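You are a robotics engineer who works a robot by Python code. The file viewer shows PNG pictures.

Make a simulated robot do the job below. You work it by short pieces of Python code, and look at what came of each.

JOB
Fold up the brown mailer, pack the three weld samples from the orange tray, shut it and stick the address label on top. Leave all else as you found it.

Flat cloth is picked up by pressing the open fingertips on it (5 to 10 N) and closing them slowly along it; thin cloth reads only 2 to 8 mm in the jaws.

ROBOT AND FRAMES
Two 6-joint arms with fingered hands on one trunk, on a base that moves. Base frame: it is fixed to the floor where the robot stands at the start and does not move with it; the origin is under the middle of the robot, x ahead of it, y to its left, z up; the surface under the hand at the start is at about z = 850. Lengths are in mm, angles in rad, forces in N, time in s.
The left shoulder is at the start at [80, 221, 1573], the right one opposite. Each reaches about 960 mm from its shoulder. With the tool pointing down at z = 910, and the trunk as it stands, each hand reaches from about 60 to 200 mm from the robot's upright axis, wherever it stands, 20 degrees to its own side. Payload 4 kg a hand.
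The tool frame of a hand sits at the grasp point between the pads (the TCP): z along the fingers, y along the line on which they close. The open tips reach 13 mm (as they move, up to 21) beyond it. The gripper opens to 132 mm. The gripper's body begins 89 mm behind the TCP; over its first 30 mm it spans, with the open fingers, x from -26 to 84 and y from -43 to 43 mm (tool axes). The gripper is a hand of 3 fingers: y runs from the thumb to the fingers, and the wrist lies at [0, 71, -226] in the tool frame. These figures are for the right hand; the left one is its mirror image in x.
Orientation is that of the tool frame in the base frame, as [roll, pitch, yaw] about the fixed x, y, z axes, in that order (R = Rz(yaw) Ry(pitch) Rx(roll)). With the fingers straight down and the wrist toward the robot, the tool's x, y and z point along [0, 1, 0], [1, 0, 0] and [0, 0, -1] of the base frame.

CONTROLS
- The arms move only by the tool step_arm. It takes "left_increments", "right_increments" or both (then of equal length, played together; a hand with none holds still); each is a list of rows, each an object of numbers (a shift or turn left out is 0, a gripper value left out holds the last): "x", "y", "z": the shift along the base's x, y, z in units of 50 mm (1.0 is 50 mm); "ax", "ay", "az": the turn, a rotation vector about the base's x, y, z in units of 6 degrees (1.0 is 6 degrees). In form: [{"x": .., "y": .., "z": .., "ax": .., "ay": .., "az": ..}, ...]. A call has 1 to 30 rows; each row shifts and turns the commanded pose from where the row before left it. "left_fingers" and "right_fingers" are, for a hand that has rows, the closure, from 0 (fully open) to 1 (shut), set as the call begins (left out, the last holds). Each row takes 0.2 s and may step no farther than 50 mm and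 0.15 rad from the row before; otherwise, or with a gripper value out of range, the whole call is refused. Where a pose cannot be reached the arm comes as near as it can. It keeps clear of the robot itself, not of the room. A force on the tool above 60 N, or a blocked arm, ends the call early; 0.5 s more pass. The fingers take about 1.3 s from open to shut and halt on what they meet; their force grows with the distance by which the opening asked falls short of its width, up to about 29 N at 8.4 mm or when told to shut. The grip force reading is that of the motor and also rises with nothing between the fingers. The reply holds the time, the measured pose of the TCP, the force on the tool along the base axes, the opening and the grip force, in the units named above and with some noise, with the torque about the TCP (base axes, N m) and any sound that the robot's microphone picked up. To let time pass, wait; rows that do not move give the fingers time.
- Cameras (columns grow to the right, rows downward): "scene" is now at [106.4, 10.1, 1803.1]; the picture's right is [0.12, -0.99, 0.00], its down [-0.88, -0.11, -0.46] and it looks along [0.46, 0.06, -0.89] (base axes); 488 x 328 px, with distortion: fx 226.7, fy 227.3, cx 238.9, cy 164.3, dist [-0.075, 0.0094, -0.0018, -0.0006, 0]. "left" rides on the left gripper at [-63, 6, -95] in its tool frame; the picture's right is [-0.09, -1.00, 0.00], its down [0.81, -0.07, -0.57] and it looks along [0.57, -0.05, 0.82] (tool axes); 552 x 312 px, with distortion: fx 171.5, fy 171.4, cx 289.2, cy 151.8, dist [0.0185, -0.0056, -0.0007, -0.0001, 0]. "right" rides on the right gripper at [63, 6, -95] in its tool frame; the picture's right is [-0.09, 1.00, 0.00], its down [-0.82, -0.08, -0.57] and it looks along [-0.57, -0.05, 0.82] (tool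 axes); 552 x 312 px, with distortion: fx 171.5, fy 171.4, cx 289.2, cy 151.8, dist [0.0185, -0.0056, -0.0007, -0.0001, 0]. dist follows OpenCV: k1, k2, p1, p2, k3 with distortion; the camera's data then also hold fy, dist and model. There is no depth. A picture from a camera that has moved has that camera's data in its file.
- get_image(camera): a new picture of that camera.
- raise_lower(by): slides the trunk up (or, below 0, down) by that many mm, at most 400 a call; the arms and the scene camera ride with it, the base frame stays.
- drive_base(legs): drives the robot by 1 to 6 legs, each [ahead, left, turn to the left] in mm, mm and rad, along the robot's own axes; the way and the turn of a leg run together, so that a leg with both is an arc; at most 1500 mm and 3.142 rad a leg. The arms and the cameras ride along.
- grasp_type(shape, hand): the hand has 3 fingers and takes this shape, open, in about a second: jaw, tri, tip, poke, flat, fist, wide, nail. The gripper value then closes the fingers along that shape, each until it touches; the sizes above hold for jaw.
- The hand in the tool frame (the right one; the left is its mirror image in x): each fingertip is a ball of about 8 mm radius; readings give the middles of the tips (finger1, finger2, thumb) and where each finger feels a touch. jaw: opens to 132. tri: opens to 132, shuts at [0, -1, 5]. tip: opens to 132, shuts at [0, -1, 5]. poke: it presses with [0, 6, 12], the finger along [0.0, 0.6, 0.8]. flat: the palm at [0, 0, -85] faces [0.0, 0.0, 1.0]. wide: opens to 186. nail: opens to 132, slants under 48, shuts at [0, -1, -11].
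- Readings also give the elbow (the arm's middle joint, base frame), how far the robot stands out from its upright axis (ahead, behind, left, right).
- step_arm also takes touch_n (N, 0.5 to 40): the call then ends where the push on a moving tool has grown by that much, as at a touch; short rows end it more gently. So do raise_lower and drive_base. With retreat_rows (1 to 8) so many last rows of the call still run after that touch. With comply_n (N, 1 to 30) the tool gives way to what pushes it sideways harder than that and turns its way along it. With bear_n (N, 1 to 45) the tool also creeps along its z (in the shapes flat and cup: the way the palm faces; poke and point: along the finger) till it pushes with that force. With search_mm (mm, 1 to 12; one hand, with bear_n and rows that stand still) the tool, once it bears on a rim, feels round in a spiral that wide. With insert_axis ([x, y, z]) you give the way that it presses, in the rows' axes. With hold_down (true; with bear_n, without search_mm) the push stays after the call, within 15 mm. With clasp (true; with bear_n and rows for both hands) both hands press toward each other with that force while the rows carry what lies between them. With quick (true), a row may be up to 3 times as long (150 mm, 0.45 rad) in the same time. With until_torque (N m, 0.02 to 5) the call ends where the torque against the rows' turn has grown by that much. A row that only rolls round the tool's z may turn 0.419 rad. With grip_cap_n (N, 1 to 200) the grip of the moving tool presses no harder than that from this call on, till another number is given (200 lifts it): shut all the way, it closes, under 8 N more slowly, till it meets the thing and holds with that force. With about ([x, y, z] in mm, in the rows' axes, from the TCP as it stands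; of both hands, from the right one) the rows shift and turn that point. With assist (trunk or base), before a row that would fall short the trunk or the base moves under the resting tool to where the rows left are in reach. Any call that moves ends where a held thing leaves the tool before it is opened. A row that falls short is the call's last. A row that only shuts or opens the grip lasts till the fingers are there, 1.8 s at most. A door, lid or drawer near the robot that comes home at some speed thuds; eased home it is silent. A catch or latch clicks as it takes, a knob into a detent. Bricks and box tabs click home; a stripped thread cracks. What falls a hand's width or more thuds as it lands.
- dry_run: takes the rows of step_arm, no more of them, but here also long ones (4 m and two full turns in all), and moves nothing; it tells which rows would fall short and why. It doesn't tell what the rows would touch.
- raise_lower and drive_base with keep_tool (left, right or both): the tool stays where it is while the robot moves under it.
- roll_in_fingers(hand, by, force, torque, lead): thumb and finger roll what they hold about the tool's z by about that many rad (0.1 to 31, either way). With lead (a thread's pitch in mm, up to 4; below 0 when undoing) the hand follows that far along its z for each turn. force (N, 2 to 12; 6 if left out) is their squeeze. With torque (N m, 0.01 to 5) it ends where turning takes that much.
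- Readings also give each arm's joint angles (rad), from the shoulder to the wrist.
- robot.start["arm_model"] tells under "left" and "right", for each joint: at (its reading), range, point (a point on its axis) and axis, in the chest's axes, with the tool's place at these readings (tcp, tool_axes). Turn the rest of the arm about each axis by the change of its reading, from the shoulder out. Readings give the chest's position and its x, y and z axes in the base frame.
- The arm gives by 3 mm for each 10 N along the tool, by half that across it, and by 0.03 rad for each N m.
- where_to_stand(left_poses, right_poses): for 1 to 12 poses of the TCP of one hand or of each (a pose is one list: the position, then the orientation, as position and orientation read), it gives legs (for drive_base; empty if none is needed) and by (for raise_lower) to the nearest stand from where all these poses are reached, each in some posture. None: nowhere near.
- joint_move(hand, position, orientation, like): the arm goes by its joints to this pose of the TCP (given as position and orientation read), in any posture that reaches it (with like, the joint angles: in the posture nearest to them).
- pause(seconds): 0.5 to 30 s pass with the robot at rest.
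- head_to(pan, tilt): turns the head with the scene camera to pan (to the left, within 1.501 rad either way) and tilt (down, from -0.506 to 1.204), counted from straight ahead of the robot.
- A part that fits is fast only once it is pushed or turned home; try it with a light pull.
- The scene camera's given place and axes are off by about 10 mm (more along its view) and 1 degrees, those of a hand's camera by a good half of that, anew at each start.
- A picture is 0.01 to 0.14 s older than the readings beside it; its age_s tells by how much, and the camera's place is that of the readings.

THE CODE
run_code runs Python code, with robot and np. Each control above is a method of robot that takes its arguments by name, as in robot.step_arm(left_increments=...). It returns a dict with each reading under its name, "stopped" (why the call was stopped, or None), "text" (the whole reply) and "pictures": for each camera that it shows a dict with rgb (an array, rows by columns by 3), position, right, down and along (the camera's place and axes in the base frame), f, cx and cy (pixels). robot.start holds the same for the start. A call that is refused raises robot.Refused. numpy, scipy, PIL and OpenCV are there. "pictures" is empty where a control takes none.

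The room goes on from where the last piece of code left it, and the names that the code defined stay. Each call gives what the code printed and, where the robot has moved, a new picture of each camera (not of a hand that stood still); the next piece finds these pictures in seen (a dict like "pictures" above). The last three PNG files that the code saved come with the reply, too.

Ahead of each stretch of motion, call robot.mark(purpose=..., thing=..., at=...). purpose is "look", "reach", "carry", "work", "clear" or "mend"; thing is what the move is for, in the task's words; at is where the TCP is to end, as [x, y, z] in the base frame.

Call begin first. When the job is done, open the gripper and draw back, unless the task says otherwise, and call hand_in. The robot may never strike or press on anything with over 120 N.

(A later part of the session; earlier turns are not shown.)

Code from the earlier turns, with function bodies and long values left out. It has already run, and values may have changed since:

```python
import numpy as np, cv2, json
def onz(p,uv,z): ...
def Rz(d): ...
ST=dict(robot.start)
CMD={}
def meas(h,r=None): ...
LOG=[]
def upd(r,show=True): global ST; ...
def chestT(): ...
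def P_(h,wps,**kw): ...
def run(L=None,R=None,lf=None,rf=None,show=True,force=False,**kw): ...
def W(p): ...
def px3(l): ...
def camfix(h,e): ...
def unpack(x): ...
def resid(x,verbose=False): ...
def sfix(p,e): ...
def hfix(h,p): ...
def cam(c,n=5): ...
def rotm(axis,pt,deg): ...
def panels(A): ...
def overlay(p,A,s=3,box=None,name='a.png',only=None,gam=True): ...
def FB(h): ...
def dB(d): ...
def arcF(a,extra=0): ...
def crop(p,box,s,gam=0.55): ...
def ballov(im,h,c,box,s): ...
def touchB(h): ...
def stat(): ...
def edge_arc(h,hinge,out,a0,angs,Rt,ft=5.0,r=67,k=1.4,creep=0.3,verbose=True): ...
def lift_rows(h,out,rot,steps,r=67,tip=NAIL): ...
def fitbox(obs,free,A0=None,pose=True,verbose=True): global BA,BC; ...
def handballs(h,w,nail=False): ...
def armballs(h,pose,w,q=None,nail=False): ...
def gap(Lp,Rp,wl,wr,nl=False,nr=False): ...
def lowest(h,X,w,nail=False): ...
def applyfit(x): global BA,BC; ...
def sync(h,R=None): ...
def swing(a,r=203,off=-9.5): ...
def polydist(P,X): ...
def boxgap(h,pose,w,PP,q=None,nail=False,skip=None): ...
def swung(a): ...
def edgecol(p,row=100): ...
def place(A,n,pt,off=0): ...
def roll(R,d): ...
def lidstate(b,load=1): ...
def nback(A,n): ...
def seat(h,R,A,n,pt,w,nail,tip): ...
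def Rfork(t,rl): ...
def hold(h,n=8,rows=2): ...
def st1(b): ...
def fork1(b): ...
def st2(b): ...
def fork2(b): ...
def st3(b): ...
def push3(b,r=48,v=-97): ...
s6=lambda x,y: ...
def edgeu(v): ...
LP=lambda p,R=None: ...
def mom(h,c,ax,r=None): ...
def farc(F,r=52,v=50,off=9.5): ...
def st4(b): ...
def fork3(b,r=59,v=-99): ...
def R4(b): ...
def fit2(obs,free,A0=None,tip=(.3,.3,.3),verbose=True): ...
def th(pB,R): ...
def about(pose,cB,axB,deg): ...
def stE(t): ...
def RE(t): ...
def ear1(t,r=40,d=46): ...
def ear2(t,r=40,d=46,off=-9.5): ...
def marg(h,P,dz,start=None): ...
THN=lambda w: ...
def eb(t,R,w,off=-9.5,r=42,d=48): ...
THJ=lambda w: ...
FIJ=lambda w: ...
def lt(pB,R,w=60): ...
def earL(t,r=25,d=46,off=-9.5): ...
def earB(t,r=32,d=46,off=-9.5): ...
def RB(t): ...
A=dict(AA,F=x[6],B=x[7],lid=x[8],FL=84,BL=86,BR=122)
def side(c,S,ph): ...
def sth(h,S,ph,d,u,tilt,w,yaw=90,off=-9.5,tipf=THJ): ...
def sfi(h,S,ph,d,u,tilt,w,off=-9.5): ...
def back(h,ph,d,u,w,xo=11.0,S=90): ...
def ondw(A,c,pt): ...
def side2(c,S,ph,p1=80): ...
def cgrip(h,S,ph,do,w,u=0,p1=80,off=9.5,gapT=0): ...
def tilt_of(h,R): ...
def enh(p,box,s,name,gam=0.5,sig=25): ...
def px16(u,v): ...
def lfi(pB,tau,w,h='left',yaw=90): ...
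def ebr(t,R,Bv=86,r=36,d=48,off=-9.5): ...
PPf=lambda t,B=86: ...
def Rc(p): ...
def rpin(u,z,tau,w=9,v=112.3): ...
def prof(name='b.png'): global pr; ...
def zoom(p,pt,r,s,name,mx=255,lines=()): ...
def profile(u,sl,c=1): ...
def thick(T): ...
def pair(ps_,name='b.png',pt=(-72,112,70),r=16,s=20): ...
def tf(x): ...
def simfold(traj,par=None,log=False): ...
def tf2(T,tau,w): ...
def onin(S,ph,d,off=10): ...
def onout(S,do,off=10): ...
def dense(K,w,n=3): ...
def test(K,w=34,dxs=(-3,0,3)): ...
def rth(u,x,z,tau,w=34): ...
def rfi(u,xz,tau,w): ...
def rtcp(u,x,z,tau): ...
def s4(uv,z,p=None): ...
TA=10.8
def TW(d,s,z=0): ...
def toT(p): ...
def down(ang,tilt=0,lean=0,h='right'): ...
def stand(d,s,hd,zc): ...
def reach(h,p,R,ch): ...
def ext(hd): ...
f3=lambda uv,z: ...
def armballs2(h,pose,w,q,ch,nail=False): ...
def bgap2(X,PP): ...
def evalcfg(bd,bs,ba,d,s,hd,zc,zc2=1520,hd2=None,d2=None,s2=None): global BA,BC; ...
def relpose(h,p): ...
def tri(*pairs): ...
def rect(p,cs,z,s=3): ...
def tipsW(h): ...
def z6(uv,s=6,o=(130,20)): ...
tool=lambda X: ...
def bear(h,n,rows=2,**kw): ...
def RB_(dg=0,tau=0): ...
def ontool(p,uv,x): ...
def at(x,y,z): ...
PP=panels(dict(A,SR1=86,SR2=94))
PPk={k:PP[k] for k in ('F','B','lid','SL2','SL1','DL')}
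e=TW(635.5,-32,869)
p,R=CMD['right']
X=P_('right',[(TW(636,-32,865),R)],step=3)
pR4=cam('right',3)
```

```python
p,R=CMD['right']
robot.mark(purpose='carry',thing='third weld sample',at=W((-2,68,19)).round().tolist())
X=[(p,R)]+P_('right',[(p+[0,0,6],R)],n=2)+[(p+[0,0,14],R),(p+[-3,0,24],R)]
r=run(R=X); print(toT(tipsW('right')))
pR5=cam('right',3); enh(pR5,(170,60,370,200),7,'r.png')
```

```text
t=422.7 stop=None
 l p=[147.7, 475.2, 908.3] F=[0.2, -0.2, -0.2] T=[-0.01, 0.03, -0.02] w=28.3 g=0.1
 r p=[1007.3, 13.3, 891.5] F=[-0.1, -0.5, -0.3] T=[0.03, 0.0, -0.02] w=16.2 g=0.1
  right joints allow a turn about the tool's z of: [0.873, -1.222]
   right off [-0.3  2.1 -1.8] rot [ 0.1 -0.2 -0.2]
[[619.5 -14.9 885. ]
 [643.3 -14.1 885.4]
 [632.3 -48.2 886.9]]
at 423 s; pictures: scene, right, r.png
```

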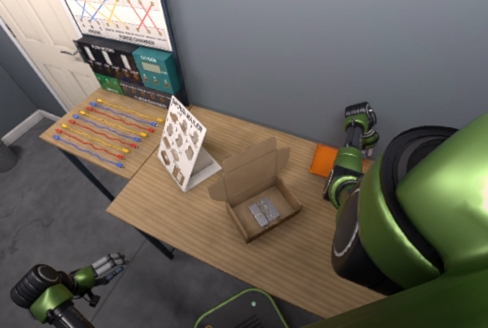

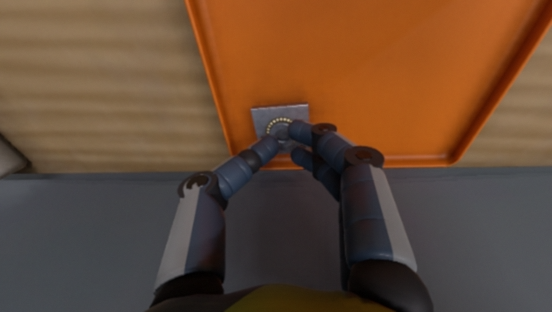

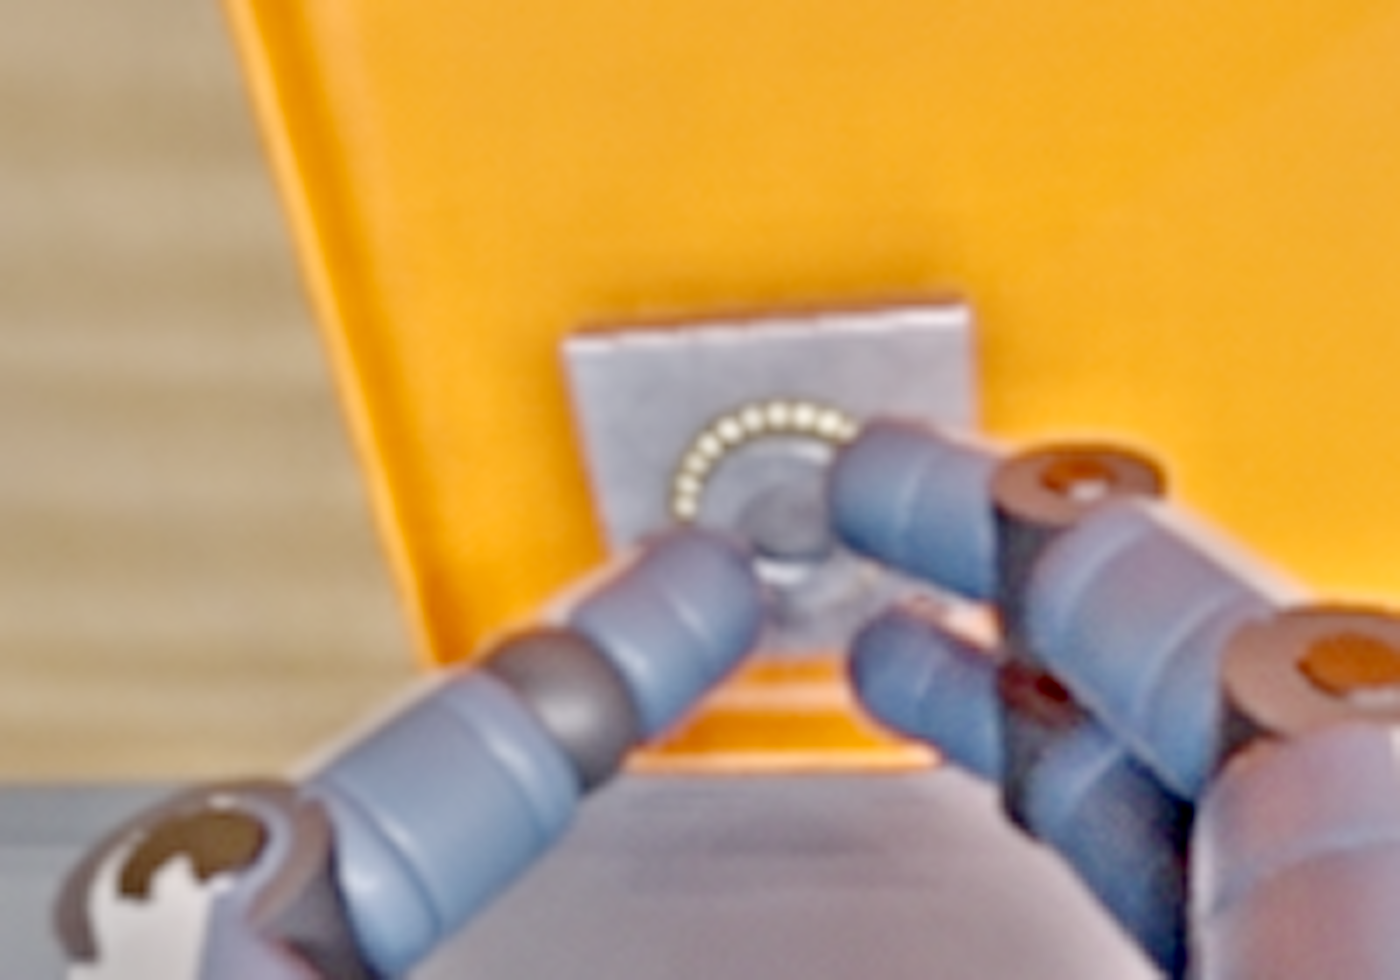

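```python
for r in LOG[-48:]:
    if 'right_position' in r:
        print(r['clock'],r['right_shape'],r['right_position'],r['right_gripper_width'],r['right_grasp_force'],r['right_contact_force'],np.round(r['right_fingertips'],0).tolist(),r.get('right_touch'))
```

```text
324.7 jaw [636.3, -15.2, 888.7] 34.4 0.0 [0.3, -0.2, 0.5] [[12.0, 26.0, 6.0], [-13.0, 25.0, 5.0], [-0.0, -26.0, 4.0]] None
327.6 jaw [522.2, 114.8, 992.1] 37.3 0.0 [6.4, -9.9, 4.1] [[12.0, 26.0, 6.0], [-13.0, 25.0, 5.0], [-0.0, -32.0, 5.0]] [None, None, [0.1, -24.9, 7.4]]
332.4 jaw [602.0, 23.6, 896.8] 34.0 0.0 [-0.2, 0.6, -1.2] [[12.0, 26.0, 6.0], [-13.0, 25.0, 5.0], [0.0, -26.0, 4.0]] None
334.5 jaw [601.8, 23.8, 896.6] 34.0 0.1 [0.8, -0.8, 0.4] [[12.0, 26.0, 6.0], [-13.0, 25.0, 5.0], [0.0, -26.0, 4.0]] None
335.6 jaw [601.5, 23.3, 895.6] 34.0 0.1 [-0.7, -0.5, -0.5] [[12.0, 26.0, 6.0], [-13.0, 25.0, 5.0], [0.0, -26.0, 4.0]] None
338.1 jaw [512.5, 127.5, 993.0] 34.3 0.0 [1.0, -2.1, -0.4] [[12.0, 26.0, 6.0], [-13.0, 25.0, 5.0], [0.0, -26.0, 4.0]] [None, None, [-3.1, -28.4, 13.2]]
339.1 jaw [512.4, 127.9, 993.2] 32.6 0.0 [0.8, -1.8, 2.0] [[12.0, 26.0, 6.0], [-13.0, 25.0, 5.0], [0.0, -26.0, 4.0]] [None, None, [-3.2, -27.6, 14.8]]
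340.8 jaw [503.8, 95.6, 971.0] 33.4 0.0 [1.2, -0.7, 4.2] [[12.0, 26.0, 6.0], [-13.0, 25.0, 5.0], [-0.0, -24.0, 3.0]] [None, None, [0.6, -25.8, 14.3]]
342.3 jaw [517.7, 90.3, 940.2] 28.9 0.1 [-3.1, -6.6, 27.0] [[12.0, 26.0, 6.0], [-13.0, 25.0, 5.0], [-0.0, -12.0, -1.0]] [None, None, [5.3, -11.5, 9.2]]
344.0 jaw [511.8, 96.5, 947.4] 34.3 0.1 [1.3, -1.8, 1.7] [[12.0, 24.0, 5.0], [-12.0, 24.0, 5.0], [-0.0, -26.0, 4.0]] [[8.9, 23.9, 13.8], [-13.1, 22.8, 13.7], None]
346.3 jaw [501.7, 109.1, 910.8] 49.3 2.8 [1.4, -2.5, 4.6] [[12.0, 32.0, 4.0], [-12.0, 34.0, 4.0], [-0.0, -33.0, 3.0]] [[11.5, 31.7, 14.5], None, [-0.6, -24.9, 3.8]]
347.4 jaw [500.9, 106.7, 895.2] 49.9 5.0 [2.9, -2.5, 3.7] [[12.0, 33.0, 5.0], [-12.0, 34.0, 4.0], [-0.0, -33.0, 3.0]] [[12.6, 31.6, 12.8], None, [-0.3, -25.9, 3.8]]
349.0 jaw [512.8, 93.5, 878.4] 27.8 14.0 [0.2, -1.7, 8.5] [[12.0, 21.0, 4.0], [-12.0, 21.0, 4.0], [-0.0, -15.0, 0.0]] [[12.2, 15.9, 5.2], [-10.2, 14.9, 4.9], [0.1, -7.8, 1.3]]
350.4 jaw [513.2, 90.6, 878.1] 18.6 29.3 [1.2, -2.6, 0.2] [[12.0, 11.0, 2.0], [-12.0, 11.0, 2.0], [0.0, -10.0, -0.0]] [[12.2, 6.0, 1.0], [-11.2, 5.8, 0.9], [-0.6, -4.3, 1.4]]
352.5 jaw [513.6, 92.1, 880.7] 10.5 7.6 [1.5, -0.8, 0.4] [[13.0, 12.0, 4.0], [-12.0, 13.0, 4.0], [0.0, -11.0, 3.0]] [[12.1, 6.5, 3.6], [-11.1, 4.6, 2.4], [0.0, -4.2, 3.1]]
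353.9 jaw [514.8, 90.9, 881.2] 10.0 7.8 [3.9, -1.2, -0.3] [[13.0, 12.0, 4.0], [-12.0, 12.0, 4.0], [0.0, -12.0, 4.0]] [[12.1, 6.2, 3.6], [-11.1, 5.7, 3.5], [-0.1, -3.7, 3.0]]
356.5 jaw [513.2, 93.0, 880.0] 9.3 7.9 [0.6, 0.2, -0.1] [[12.0, 13.0, 6.0], [-12.0, 14.0, 5.0], [0.0, -9.0, 3.0]] [[11.1, 8.8, 3.2], [-12.7, 8.3, 4.0], [0.3, -1.9, 3.7]]
359.4 jaw [676.4, 126.0, 879.0] 9.4 20.4 [-0.3, 0.7, 0.6] [[11.0, 12.0, 4.0], [-12.0, 14.0, 5.0], [0.0, -8.0, 2.0]] [[10.8, 7.0, 2.6], [-12.5, 8.9, 4.0], [0.2, -2.0, 3.1]]
362.5 jaw [776.2, 6.1, 1058.6] 34.4 0.1 [0.6, 0.3, 0.4] [[12.0, 25.0, 6.0], [-12.0, 25.0, 5.0], [-0.0, -25.0, 5.0]] None
368.2 jaw [777.3, 14.0, 1060.1] 34.4 0.1 [0.7, 1.0, -0.1] [[12.0, 25.0, 6.0], [-12.0, 25.0, 5.0], [-0.0, -25.0, 5.0]] None
369.1 nail [779.6, 14.0, 1059.7] 129.7 0.0 [0.3, 0.5, 0.2] [[12.0, 73.0, 5.0], [-12.0, 72.0, 6.0], [1.0, -72.0, 4.0]] None
370.9 nail [778.2, 13.9, 962.1] 131.1 0.1 [0.2, -0.6, 0.3] [[12.0, 74.0, 6.0], [-11.0, 74.0, 5.0], [0.0, -75.0, 4.0]] None
372.3 nail [778.3, 12.9, 961.8] 131.1 0.1 [0.7, 0.3, 0.1] [[12.0, 74.0, 6.0], [-11.0, 74.0, 5.0], [0.0, -75.0, 4.0]] None
374.1 nail [968.8, 67.0, 912.9] 56.6 0.0 [-0.4, -0.3, 0.1] [[11.0, 36.0, -5.0], [-12.0, 37.0, -5.0], [0.0, -37.0, -6.0]] None
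376.1 nail [963.3, 65.3, 873.4] 49.1 0.0 [0.1, 0.1, 0.4] [[12.0, 33.0, -10.0], [-12.0, 32.0, -10.0], [0.0, -33.0, -11.0]] None
377.1 nail [965.6, 58.6, 858.1] 49.1 0.0 [0.0, -0.5, -0.2] [[12.0, 33.0, -10.0], [-12.0, 32.0, -10.0], [0.0, -33.0, -11.0]] None
377.8 nail [965.7, 60.1, 854.9] 49.1 0.1 [0.2, 0.2, -0.5] [[12.0, 33.0, -10.0], [-12.0, 32.0, -10.0], [0.0, -33.0, -11.0]] None
378.9 nail [966.6, 58.8, 854.1] 49.1 0.0 [-0.7, -0.7, 4.1] [[12.0, 33.0, -10.0], [-12.0, 32.0, -10.0], [0.0, -35.0, -11.0]] [None, [-13.8, 59.2, -14.7], [1.4, -34.0, -2.2]]
381.2 nail [965.4, 61.0, 851.3] 40.5 7.1 [1.0, 1.2, 2.6] [[13.0, 28.0, -11.0], [-12.0, 28.0, -11.0], [0.0, -28.0, -13.0]] [[12.1, 23.0, -7.9], [-11.8, 22.8, -7.6], [-0.2, -22.8, -11.6]]
382.8 nail [965.4, 59.3, 885.3] 38.0 11.6 [0.4, -0.3, -2.6] [[12.0, 26.0, -11.0], [-12.0, 27.0, -10.0], [0.0, -27.0, -14.0]] [[12.6, 23.5, -2.9], [-11.5, 22.7, -2.8], [0.5, -19.4, -11.8]]
386.5 nail [604.5, 200.9, 939.6] 37.6 12.0 [-0.4, 0.0, -3.2] [[12.0, 26.0, -11.0], [-12.0, 27.0, -11.0], [0.0, -27.0, -14.0]] [[12.0, 23.7, -3.4], [-10.9, 23.1, -3.0], [0.2, -21.1, -12.5]]
388.0 nail [607.9, 201.1, 853.7] 38.3 12.2 [-2.5, -0.2, 5.0] [[12.0, 26.0, -12.0], [-12.0, 26.0, -12.0], [-0.0, -28.0, -12.0]] [[11.8, 22.3, -4.1], [-12.3, 21.9, -3.8], [0.1, -22.1, -12.2]]
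391.3 nail [639.1, 181.7, 945.9] 49.8 0.0 [-0.7, -0.3, 0.8] [[12.0, 33.0, -9.0], [-11.0, 33.0, -8.0], [0.0, -34.0, -11.0]] None
394.2 nail [962.1, 131.0, 913.3] 49.8 0.1 [-0.1, -0.2, 0.2] [[12.0, 33.0, -9.0], [-11.0, 33.0, -8.0], [0.0, -34.0, -11.0]] None
395.1 jaw [961.7, 131.1, 913.5] 129.0 0.0 [0.4, -0.5, -0.3] [[12.0, 71.0, 6.0], [-12.0, 70.0, 6.0], [0.0, -73.0, 5.0]] None
397.4 jaw [968.9, 122.6, 869.0] 39.2 0.0 [0.3, 0.9, 2.9] [[12.0, 29.0, 6.0], [-12.0, 28.0, 6.0], [1.0, -30.0, 5.0]] [None, None, [1.5, -31.9, 15.5]]
398.5 jaw [969.0, 122.7, 868.5] 28.0 10.0 [0.0, -0.3, 2.1] [[12.0, 22.0, 5.0], [-12.0, 21.0, 5.0], [0.0, -23.0, 4.0]] [[12.9, 16.8, 6.7], [-10.9, 16.6, 7.9], [-0.2, -15.7, 4.6]]
400.3 jaw [968.3, 121.7, 900.4] 28.2 9.8 [-0.9, 0.3, -0.5] [[11.0, 21.0, 5.0], [-12.0, 21.0, 5.0], [0.0, -23.0, 4.0]] [[12.2, 15.9, 5.6], [-11.2, 14.8, 4.6], [-0.1, -17.6, 4.2]]
405.0 jaw [563.8, 220.8, 869.5] 28.2 10.0 [-0.3, 0.1, -0.6] [[11.0, 21.0, 5.0], [-12.0, 21.0, 5.0], [0.0, -23.0, 4.0]] [[11.7, 15.3, 5.1], [-11.3, 15.0, 5.0], [-1.5, -16.6, 4.4]]
409.7 jaw [1029.9, -12.7, 902.5] 38.2 0.1 [-2.6, -0.6, -0.1] [[11.0, 27.0, 4.0], [-12.0, 28.0, 6.0], [-0.0, -27.0, 4.0]] [None, None, [-4.4, -62.1, -45.0]]
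412.1 jaw [1017.0, 17.9, 885.9] 38.7 0.1 [-0.4, -1.1, 0.1] [[11.0, 27.0, 4.0], [-12.0, 28.0, 6.0], [-0.0, -28.0, 4.0]] None
413.4 jaw [1015.9, 19.4, 881.5] 38.8 0.0 [-0.3, -0.4, 1.5] [[11.0, 27.0, 4.0], [-12.0, 28.0, 6.0], [-0.0, -28.0, 4.0]] [None, None, [4.6, -30.8, 14.2]]
415.5 jaw [1003.2, 39.9, 878.4] 39.7 0.1 [0.8, -1.0, 3.0] [[11.0, 27.0, 4.0], [-12.0, 28.0, 6.0], [-0.0, -28.0, 4.0]] [None, None, [-0.3, -29.4, 13.4]]
416.6 jaw [1005.8, 26.7, 883.6] 38.6 0.1 [-0.8, 0.4, 0.6] [[11.0, 27.0, 4.0], [-12.0, 28.0, 6.0], [-0.0, -27.0, 4.0]] None
418.4 jaw [1010.4, 9.9, 878.6] 58.3 0.1 [0.0, 0.5, 0.2] [[12.0, 36.0, 5.0], [-12.0, 37.0, 5.0], [-0.0, -37.0, 4.0]] None
420.1 jaw [1010.6, 11.2, 869.3] 58.7 0.0 [-0.5, -0.2, 0.8] [[12.0, 36.0, 5.0], [-12.0, 37.0, 5.0], [-0.0, -37.0, 4.0]] [None, [-8.6, 37.4, 14.7], [2.9, -42.3, 14.0]]
421.0 jaw [1010.4, 11.7, 868.7] 46.5 0.1 [-1.2, 1.3, 1.1] [[12.0, 29.0, 4.0], [-12.0, 28.0, 5.0], [0.0, -35.0, 5.0]] [[12.4, 24.3, 10.1], [-9.3, 25.5, 11.1], [2.2, -29.7, 8.5]]
422.7 jaw [1007.3, 13.3, 891.5] 16.2 0.1 [-0.1, -0.5, -0.3] [[12.0, 14.0, 6.0], [-12.0, 14.0, 6.0], [1.0, -20.0, 5.0]] None
at 423 s; pictures: none, as the robot has not moved
```

```python
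px=z6([[565,345],[968,305]],7,(170,60)); print(toT(onz(pR5,px,859.5)), toT(onz(pR5,z6([[785,520]],7,(170,60)),866.5)))
p,R=CMD['right']
e=TW(636,-31,876)
robot.mark(purpose='mend',thing='third weld sample',at=TW(622,-2,879).round().tolist())
X=P_('right',[(TW(636,-31,886),R),(e,R)],step=4)
r=run(R=X,touch_n=1.8); print(toT(tipsW('right')))
if r['stopped']:
    p,R_=CMD['right']; e=p+Rz(TA)@np.array([-14,32,0])
    X=[(p,R_)]+P_('right',[(e,R_)],step=6)+[(e,R_)]
    r=run(R=X,bear_n=3); print(toT(tipsW('right')))
pR6=cam('right',3); enh(pR6,(170,60,370,200),7,'r.png')
```

```text
[[611.4 -59.2 859.5]
 [607.5 -11.1 859.5]] [[631.9 -33.5 866.5]]
t=424.7 stop=stopped in row 5 (right hand): the force on the tool changed by as much as was asked; the commanded pose now lies on the row's line, as far along as the tool got
 l p=[147.8, 475.2, 908.2] F=[0.2, 0.3, -0.4] T=[-0.02, -0.04, -0.01] w=28.3 g=0.1
 r p=[1012.6, 12.0, 881.8] F=[0.5, -0.5, 0.9] T=[-0.01, 0.0, -0.02] w=0.0 g=9.9
  right joints allow a turn about the tool's z of: [0.698, -1.222]
  stopped in row 5 (right hand): the force on the tool changed by as much as was asked; the commanded pose now lies on the row's line, as far along as the tool got
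   right off [1.1 0.3 5.8] rot [ 0.3 -0.2 -0.2]
[[624.9 -30.2 878.6]
 [648.6 -29.6 877.8]
 [637.7 -36.2 880. ]]
t=426.6 stop=None
 l p=[147.5, 475.2, 908.3] F=[-0.1, -0.4, 0.1] T=[-0.01, 0.0, 0.0] w=28.3 g=0.1
 r p=[993.0, 41.1, 882.1] F=[0.9, -1.2, 3.1] T=[-0.02, -0.02, -0.02] w=0.0 g=4.9
  right joints allow a turn about the tool's z of: [1.047, -1.222]
   right off [0.1 0.3 0.3] rot [-0.1 -0.2  0.1]
[[610.8   1.4 876.4]
 [635.5   3.5 876.6]
 [623.8  -6.  879.4]]
at 429 s; pictures: scene, right, r.png
```

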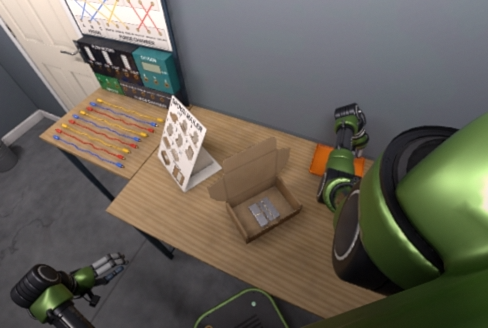

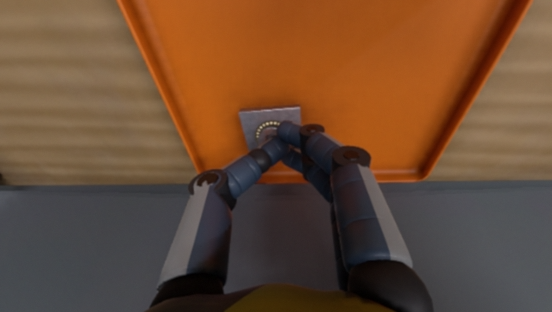

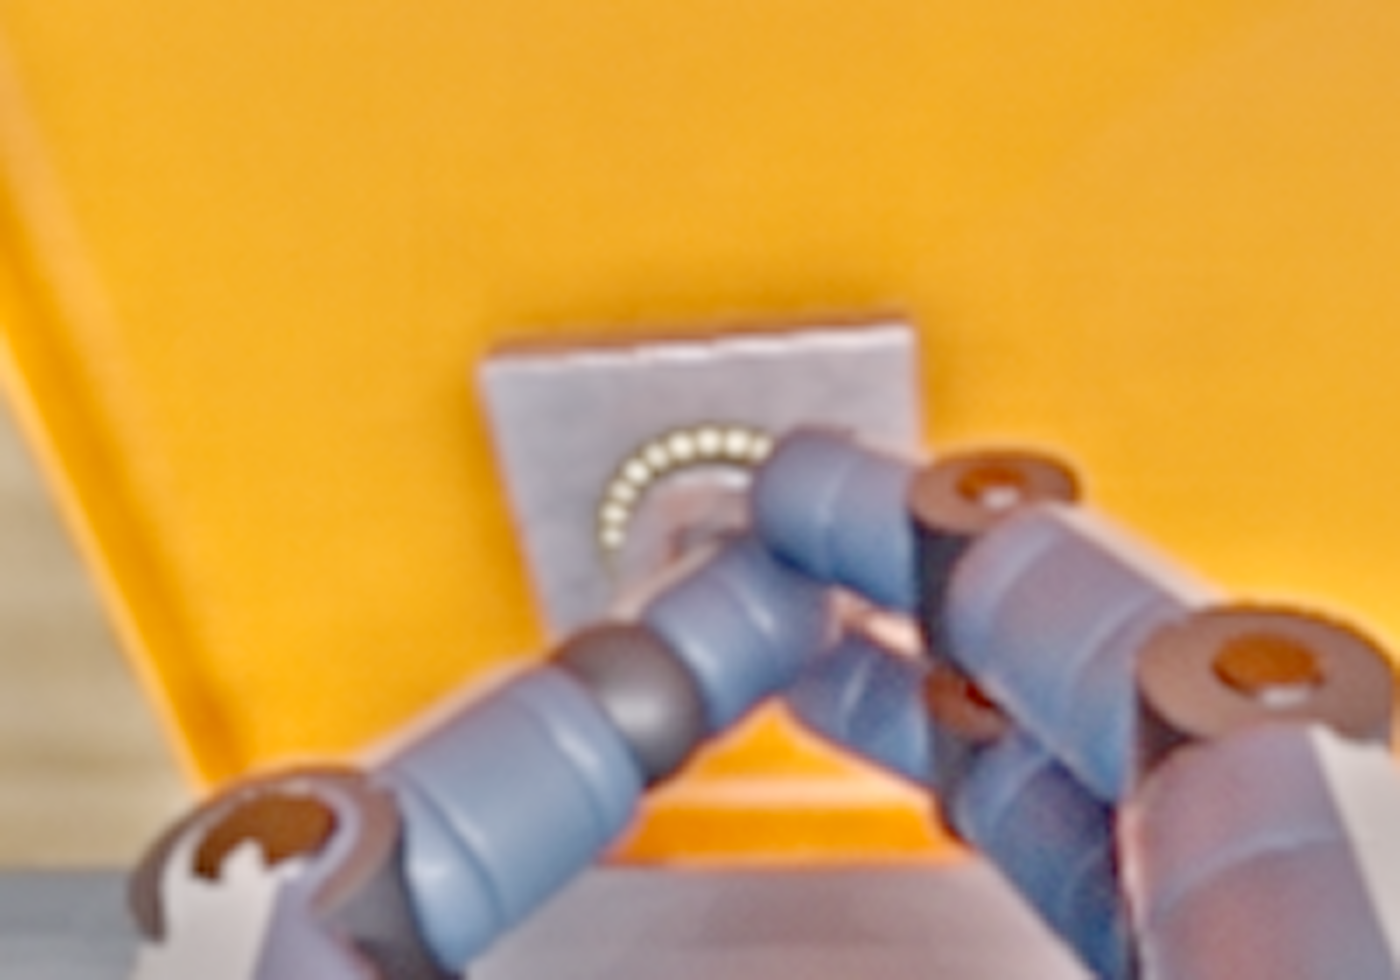

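```python
px=z6([[482,365],[915,325]],7,(170,60)); Cn=toT(onz(pR6,px,861)); print(Cn)
ed=Cn[1]-Cn[0]; nrm=np.array([ed[1],-ed[0],0]); cen=Cn.mean(0)+nrm/2; print(cen,np.linalg.norm(ed),np.degrees(np.arctan2(ed[1],ed[0])))
# boss size in the earlier picture
b=toT(onz(pR4,z6([[700,612],[905,612],[803,520],[803,702]],7,(170,60)),868)); print(b,np.linalg.norm(b[0]-b[1]),np.linalg.norm(b[2]-b[3]),b.mean(0))
print(toT(onz(pR4,z6([[548,405],[1025,370],[1018,745],[632,762]],7,(170,60)),861)).mean(0))
print(toT(meas('right')[0]))
```

```text
[[600.  -35.  861. ]
 [596.4  13.2 861. ]]
[622.3  -9.1 861. ] 48.291645132804504 94.3618276522436
[[632.5 -43.1 868. ]
 [632.8 -21.4 868. ]
 [621.5 -31.7 868. ]
 [644.8 -32.7 868. ]] 21.778956150423383 23.37402309436138 [632.9 -32.2 868. ]
[634.4 -32.2 861. ]
[623.3   1.3 882.1]
at 429 s; pictures: none, as the robot has not moved
```

```python
p,_=CMD['right']; R=down(104.5)
robot.mark(purpose='reach',thing='third weld sample',at=TW(622.5,-12,874).round().tolist())
r=run(R=[(p+[0,0,6],R),(TW(622.5,-8,889),R)],show=False)
r=run(R=[(TW(623,-12,888),R)]*2+[(TW(623,-12,884),R)],rf=1-26/132,grip_cap_n=200)
print(toT(tipsW('right')))
pR7=cam('right',3); enh(pR7,(170,60,370,200),7,'r.png')
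```

```text
t=431.9 stop=None
 l p=[147.7, 475.2, 908.3] F=[0.1, -1.2, 0.0] T=[-0.03, -0.03, 0.0] w=28.3 g=0.1
 r p=[993.6, 27.9, 880.9] F=[-0.8, 0.2, 1.0] T=[-0.01, 0.0, -0.02] w=25.4 g=0.0
  right joints allow a turn about the tool's z of: [0.873, -1.222]
   right off [-1.6 -0.1 -3.1] rot [-0.2  0.3 -0.2]
[[608.2   8.7 876.3]
 [631.9   9.8 875.7]
 [623.4 -34.4 876.6]]
at 432 s; pictures: scene, right, r.png
```

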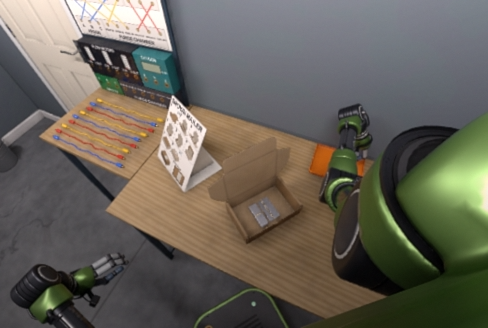

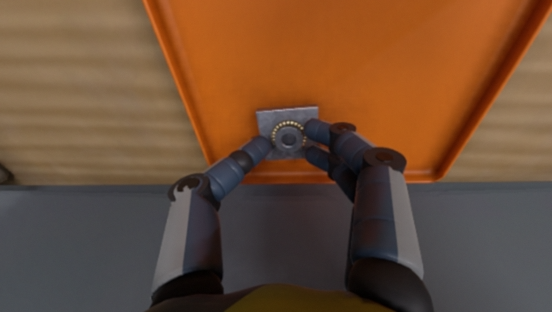

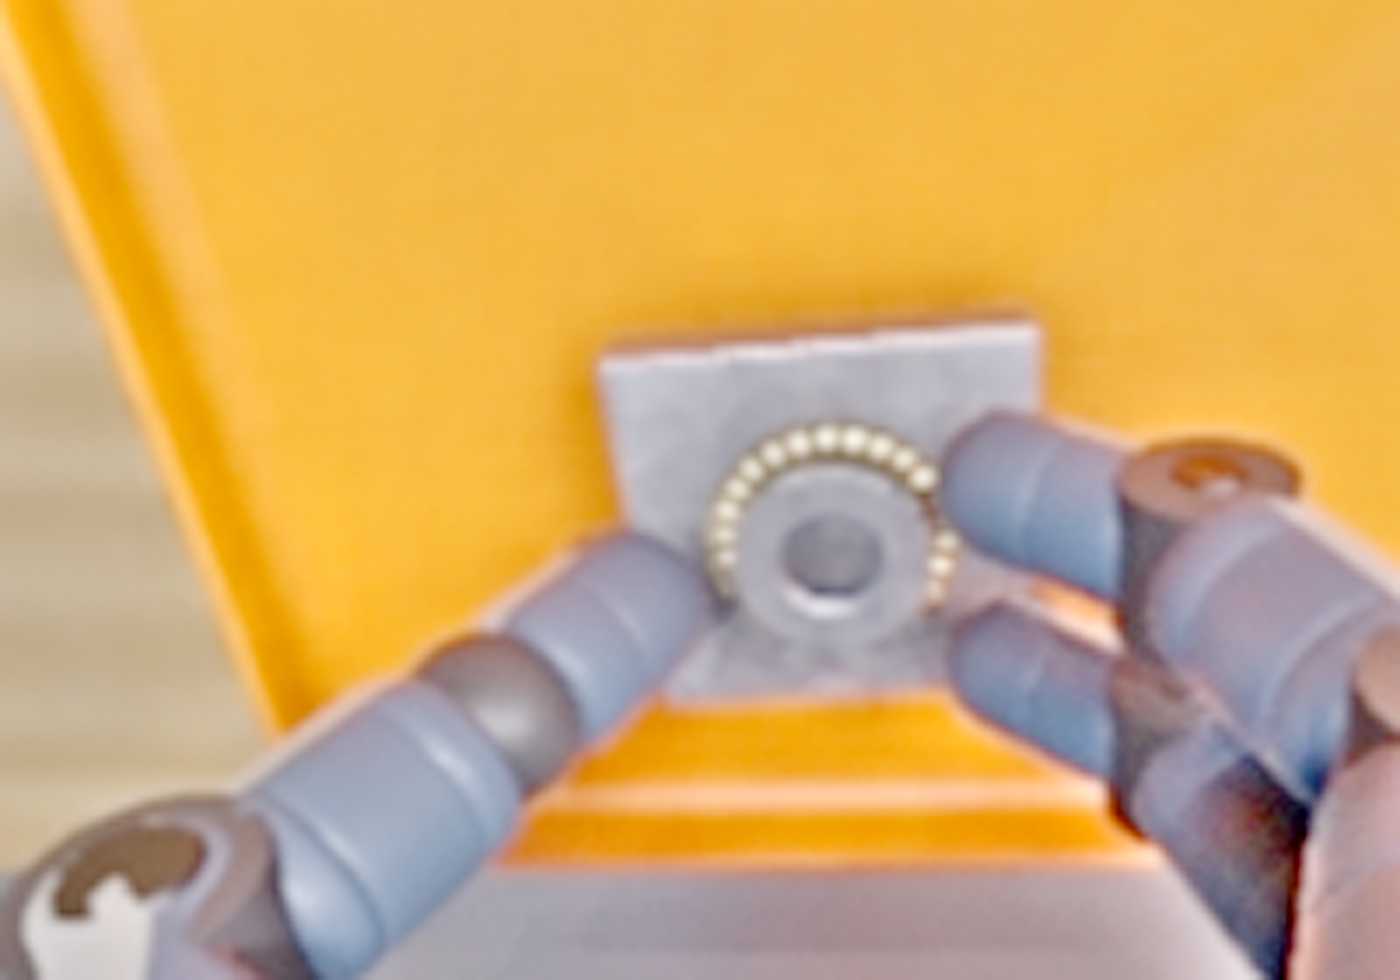

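```python
print(toT(onz(pR7,z6([[832,553]],7,(170,60)),868)),toT(meas('right')[0]))
p,R=CMD['right']
X=P_('right',[(TW(623,-12,871),R)],step=3)
r=run(R=X,touch_n=2.2); print(toT(tipsW('right')))
if r['stopped']:
    r=bear('right',3,rows=4,right_fingers=1,grip_cap_n=10); print(toT(tipsW('right')),ST['right_fingertips'])
pR8=cam('right',3); enh(pR8,(170,60,370,200),7,'r.png')
```

```text
[[621.  -10.3 868. ]] [621.4 -11.7 880.9]
t=433.3 stop=stopped in row 5 (right hand): the force on the tool changed by as much as was asked; the commanded pose now lies on the row's line, as far along as the tool got
 l p=[147.9, 475.1, 908.3] F=[0.8, -0.4, 0.8] T=[0.02, -0.03, 0.01] w=28.3 g=0.1
 r p=[993.8, 26.0, 876.8] F=[0.3, -0.3, 0.7] T=[0.02, -0.04, 0.01] w=24.8 g=0.1
  right_touch: [None, [-14.6, 20.2, 14.7], None]
  right joints allow a turn about the tool's z of: [0.873, -1.222]
  stopped in row 5 (right hand): the force on the tool changed by as much as was asked; the commanded pose now lies on the row's line, as far along as the tool got
   right off [-1.4 -2.   5.8] rot [-0.   0.3 -0.2]
[[607.5   7.  871.4]
 [631.7   7.9 871.7]
 [623.2 -36.3 872.5]]
t=435.2 stop=None
 l p=[147.7, 475.3, 909.0] F=[0.1, -0.3, 1.0] T=[-0.02, 0.0, 0.02] w=28.3 g=0.1
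 r p=[992.9, 26.6, 877.1] F=[-0.7, 0.6, 4.6] T=[0.0, 0.0, 0.0] w=9.5 g=4.9
  left_mean force: [0.12, 0.14, 0.12]
  right_mean force: [-0.77, 0.84, 3.3]
  right_touch: [[6.9, 1.6, 12.5], [-10.5, 9.1, 10.2], [-0.6, -10.2, 10.5]]
  right joints allow a turn about the tool's z of: [0.873, -1.222]
[[607.5  -9.  873.1]
 [631.6   0.3 871.6]
 [621.6 -26.3 873.9]] [[12.7, 4.7, 4.0], [-11.9, 12.5, 5.4], [-0.3, -13.4, 3.2]]
at 435 s; pictures: scene, right, r.png
```

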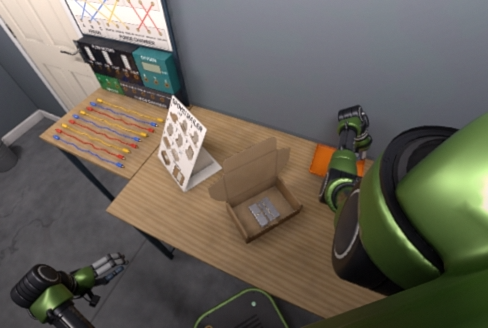

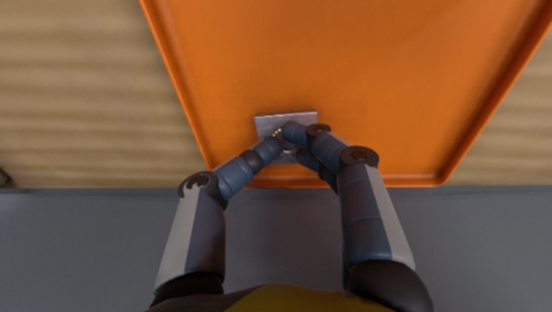

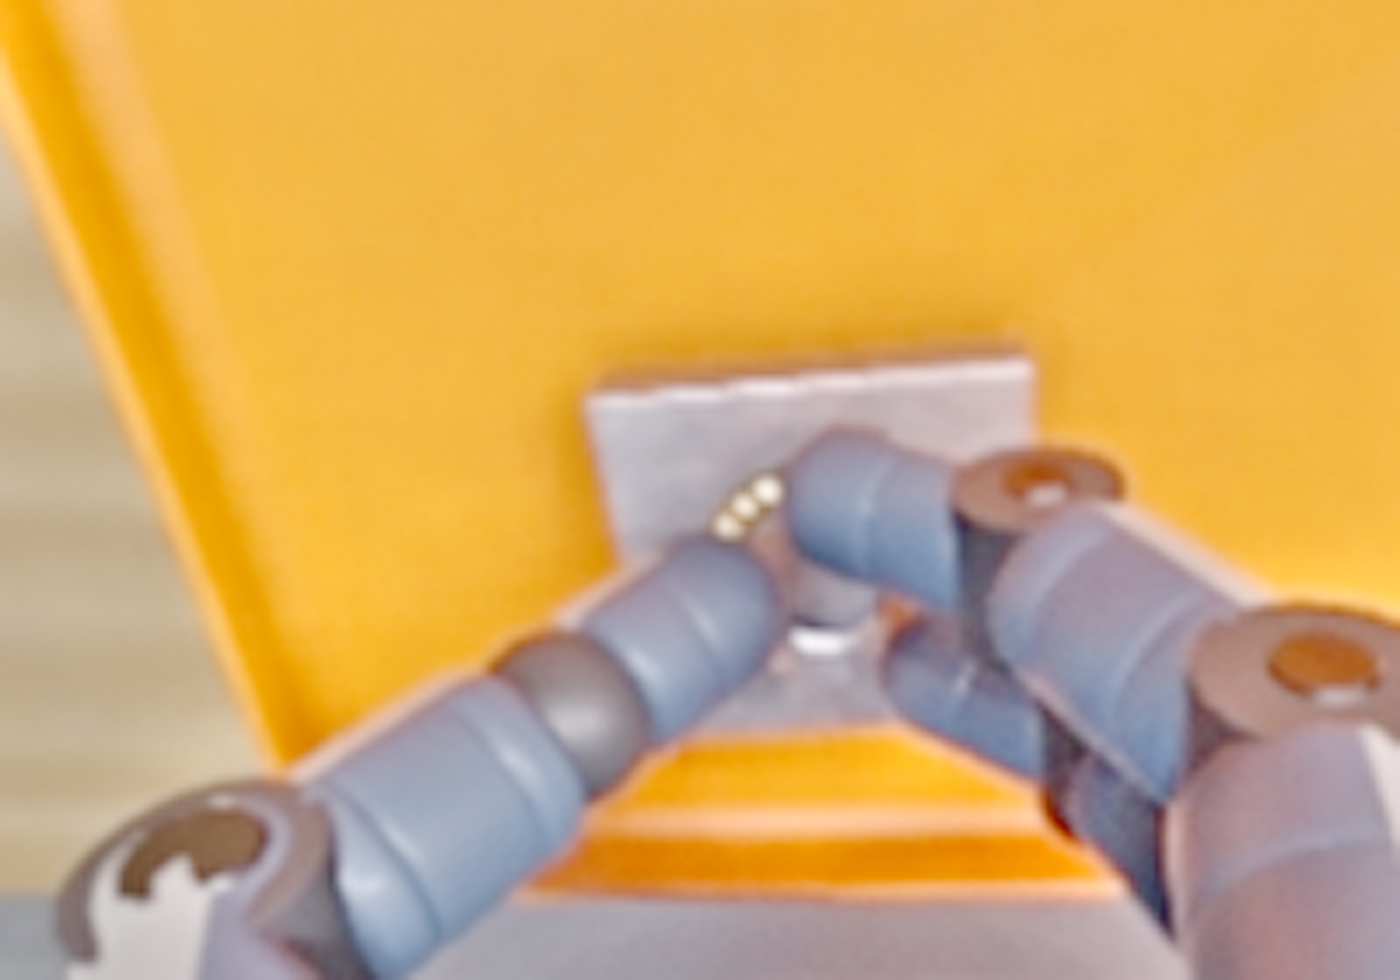

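```python
px=z6([[588,398],[1033,360]],7,(170,60)); Cn=toT(onz(pR8,px,862)); ed=Cn[1]-Cn[0]; nrm=np.array([ed[1],-ed[0],0]); cen=Cn.mean(0)+nrm/2; print(cen,np.linalg.norm(ed),np.degrees(np.arctan2(ed[1],ed[0])))
R=down(104.8); p=meas('right')[0]
robot.mark(purpose='mend',thing='third weld sample',at=TW(622,-12,870).round().tolist())
r=run(R=[(p+[0,0,4],R),(TW(622.5,-11,882),R),(TW(622.5,-11,880),R)],rf=1-59/132,grip_cap_n=200); print(toT(tipsW('right')))
r=run(R=P_('right',[(TW(622.5,-11,865),R)],step=3),touch_n=2); print(toT(tipsW('right')))
pR9=cam('right',3); enh(pR9,(170,60,370,200),7,'r.png')
```

```text
[622.9 -11.9 862. ] 47.671527244125876 94.05684349430585
t=436.2 stop=None
 l p=[148.2, 475.2, 909.3] F=[0.6, -0.6, -0.9] T=[-0.01, 0.03, -0.02] w=28.3 g=0.1
 r p=[995.3, 28.4, 879.7] F=[0.3, 0.1, -0.5] T=[0.0, 0.01, 0.0] w=58.1 g=0.0
  right joints allow a turn about the tool's z of: [0.873, -1.222]
   right off [ 0.8 -0.4 -0.3] rot [-0.3  0.3  0.1]
[[608.5  24.7 874.9]
 [632.5  26.  874.4]
 [625.9 -49.6 875.6]]
t=437.8 stop=stopped in row 5 (right hand): the force on the tool changed by as much as was asked; the commanded pose now lies on the row's line, as far along as the tool got
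 l p=[148.8, 476.7, 908.3] F=[0.8, 0.1, 0.0] T=[0.01, 0.01, 0.0] w=28.3 g=0.1
 r p=[994.4, 29.1, 867.4] F=[-0.8, 0.5, 0.3] T=[0.07, -0.01, -0.02] w=59.2 g=0.0
  right_touch: [None, [-11.3, 39.1, 13.8], None]
  right joints allow a turn about the tool's z of: [0.873, -1.222]
  stopped in row 5 (right hand): the force on the tool changed by as much as was asked; the commanded pose now lies on the row's line, as far along as the tool got
   right off [-0.1  0.3  2.4] rot [0.2 0.1 0.2]
[[607.8  26.3 862.9]
 [631.5  28.1 863.8]
 [625.3 -48.7 863. ]]
at 438 s; pictures: scene, right, r.png
```

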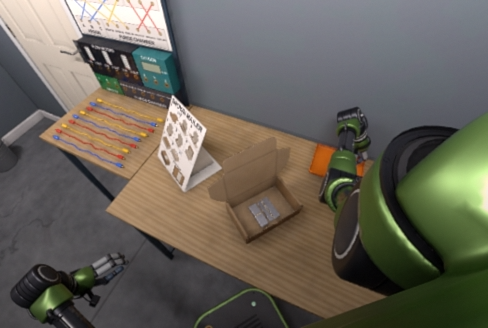

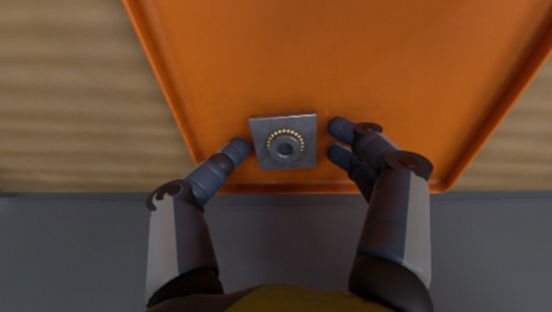

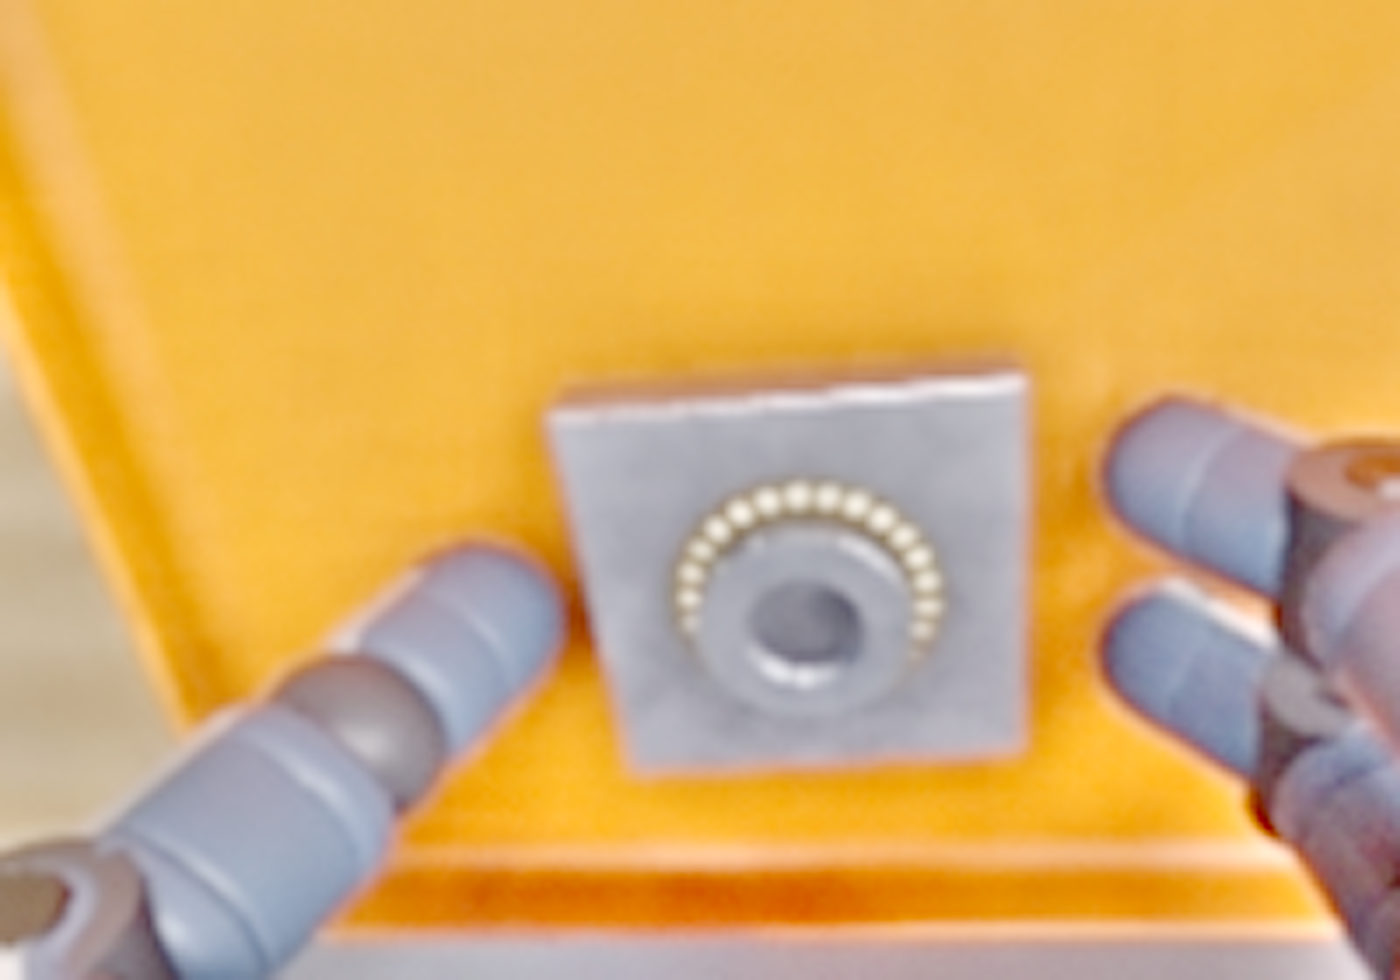

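```python
p,_=CMD['right']; R=CMD['right'][1]
e=p+Rz(TA)@np.array([0,-2,0.2])
robot.mark(purpose='reach',thing='third weld sample',at=e.round().tolist())
r=run(R=[(e,R)]*6,rf=1,grip_cap_n=14); print(toT(tipsW('right')),ST['right_fingertips'])
pR9=cam('right',3); enh(pR9,(170,60,370,200),7,'r.png')
```

```text
t=439.7 stop=None
 l p=[147.3, 476.4, 907.5] F=[-1.3, 0.1, 0.2] T=[0.03, 0.01, 0.02] w=28.3 g=0.1
 r p=[995.5, 27.6, 872.6] F=[-0.3, -0.1, 9.7] T=[0.12, 0.03, 0.04] w=36.7 g=12.4
  left_mean force: [-0.15, -0.06, 0.22]
  right_mean force: [0.04, 0.06, 3.57]
  right_touch: [[12.0, 23.5, 10.8], [-10.5, 22.7, 11.4], [-0.2, -25.4, 11.4]]
  right joints allow a turn about the tool's z of: [0.873, -1.222]
   right off [0.7 0.5 5. ] rot [-0.1 -0.3 -0.1]
[[609.7  10.9 868.3]
 [634.3  12.3 869.3]
 [625.3 -36.2 870. ]] [[11.8, 24.2, 4.3], [-12.8, 23.8, 3.4], [-0.4, -23.9, 2.5]]
at 440 s; pictures: scene, right, r.png
```

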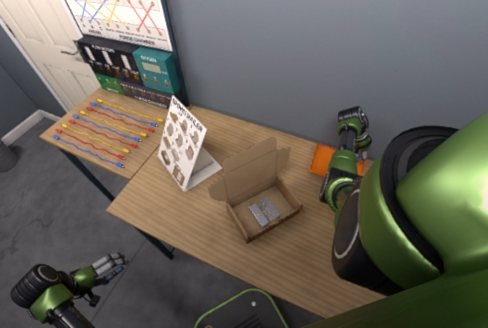

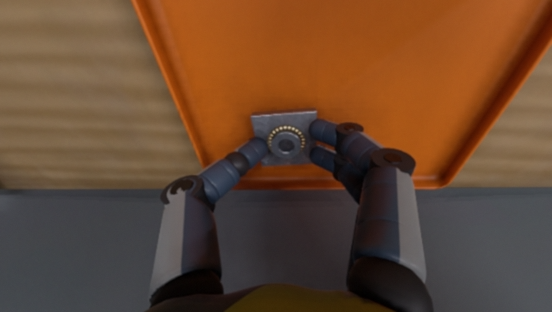

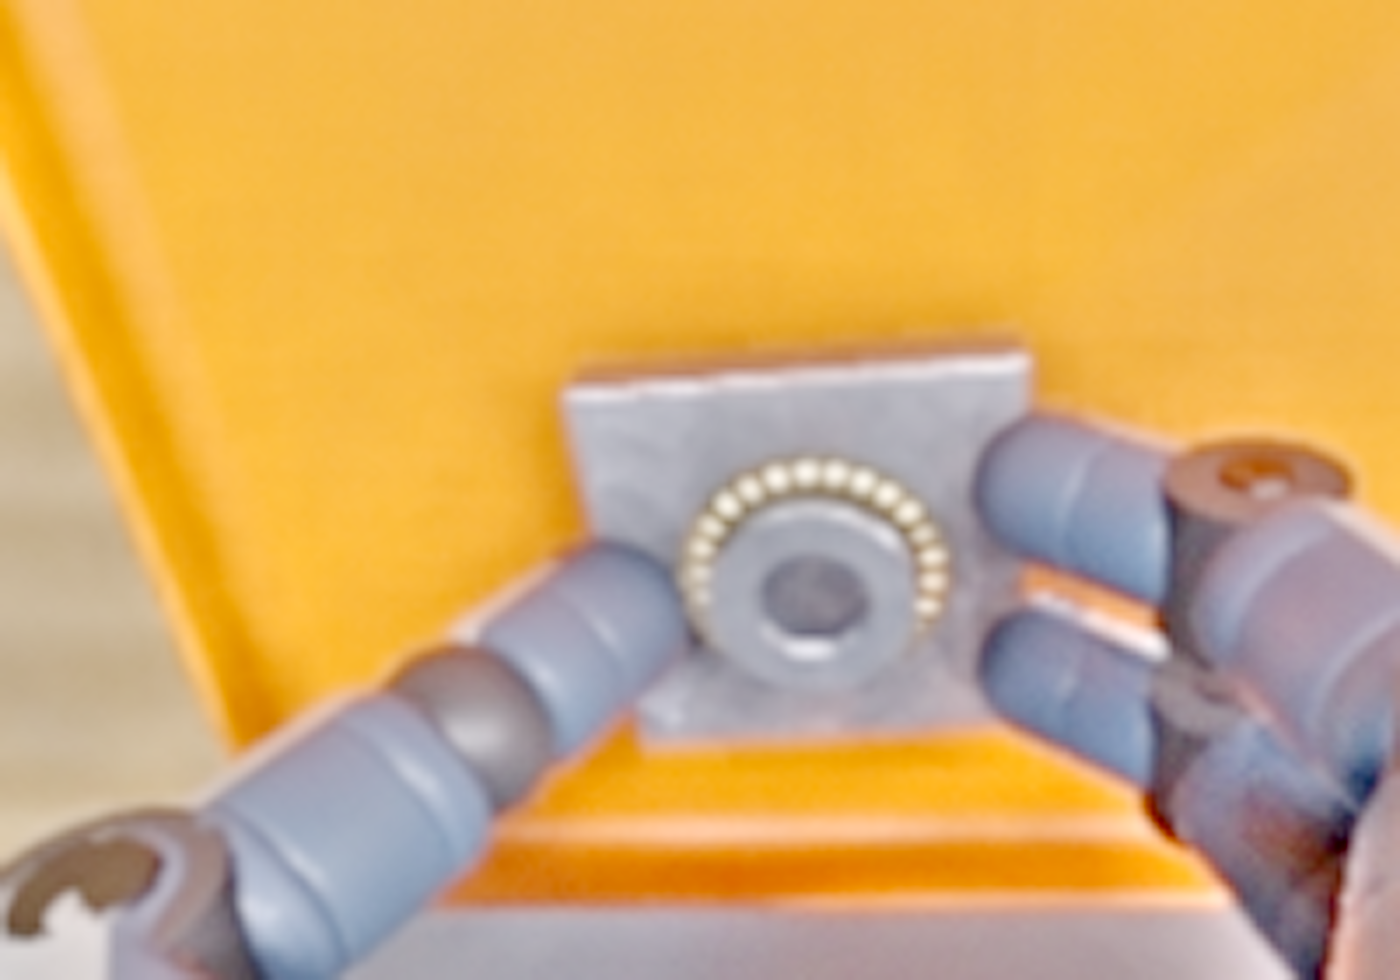

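```python
R=down(104.8); p=meas('right')[0]; CMD['right']=(CMD['right'][0],CMD['right'][1])
robot.mark(purpose='mend',thing='third weld sample',at=TW(622,-11,893).round().tolist())
r=run(R=[(TW(622.5,-11.5,880),R),(TW(622.5,-11.5,893),R)],rf=1-70/132,grip_cap_n=200)
r=upd(robot.grasp_type(shape='nail',hand='right'))
print(ST['right_fingertips'])
pR9=cam('right',3); enh(pR9,(170,60,370,200),7,'r.png')
```

```text
t=440.8 stop=None
 l p=[147.9, 475.9, 908.1] F=[-1.3, 0.3, -0.2] T=[-0.04, 0.0, 0.01] w=28.3 g=0.0
 r p=[994.3, 29.3, 893.2] F=[0.1, -0.1, -0.6] T=[0.0, 0.0, 0.0] w=69.3 g=0.1
  right joints allow a turn about the tool's z of: [1.047, -1.222]
   right off [-0.3  1.   0.2] rot [-0.   0.   0.1]
t=441.7 stop=None
 l p=[147.8, 475.9, 908.0] F=[-0.9, 0.0, 0.5] T=[0.02, 0.03, 0.02] w=28.3 g=0.1
 r p=[994.7, 29.2, 893.1] F=[-1.0, -0.7, -0.2] T=[0.02, 0.02, -0.02] w=131.7 g=0.1
[[12.0, 73.2, 5.7], [-12.4, 73.7, 5.8], [0.6, -74.1, 4.4]]
at 442 s; pictures: scene, right, r.png
```

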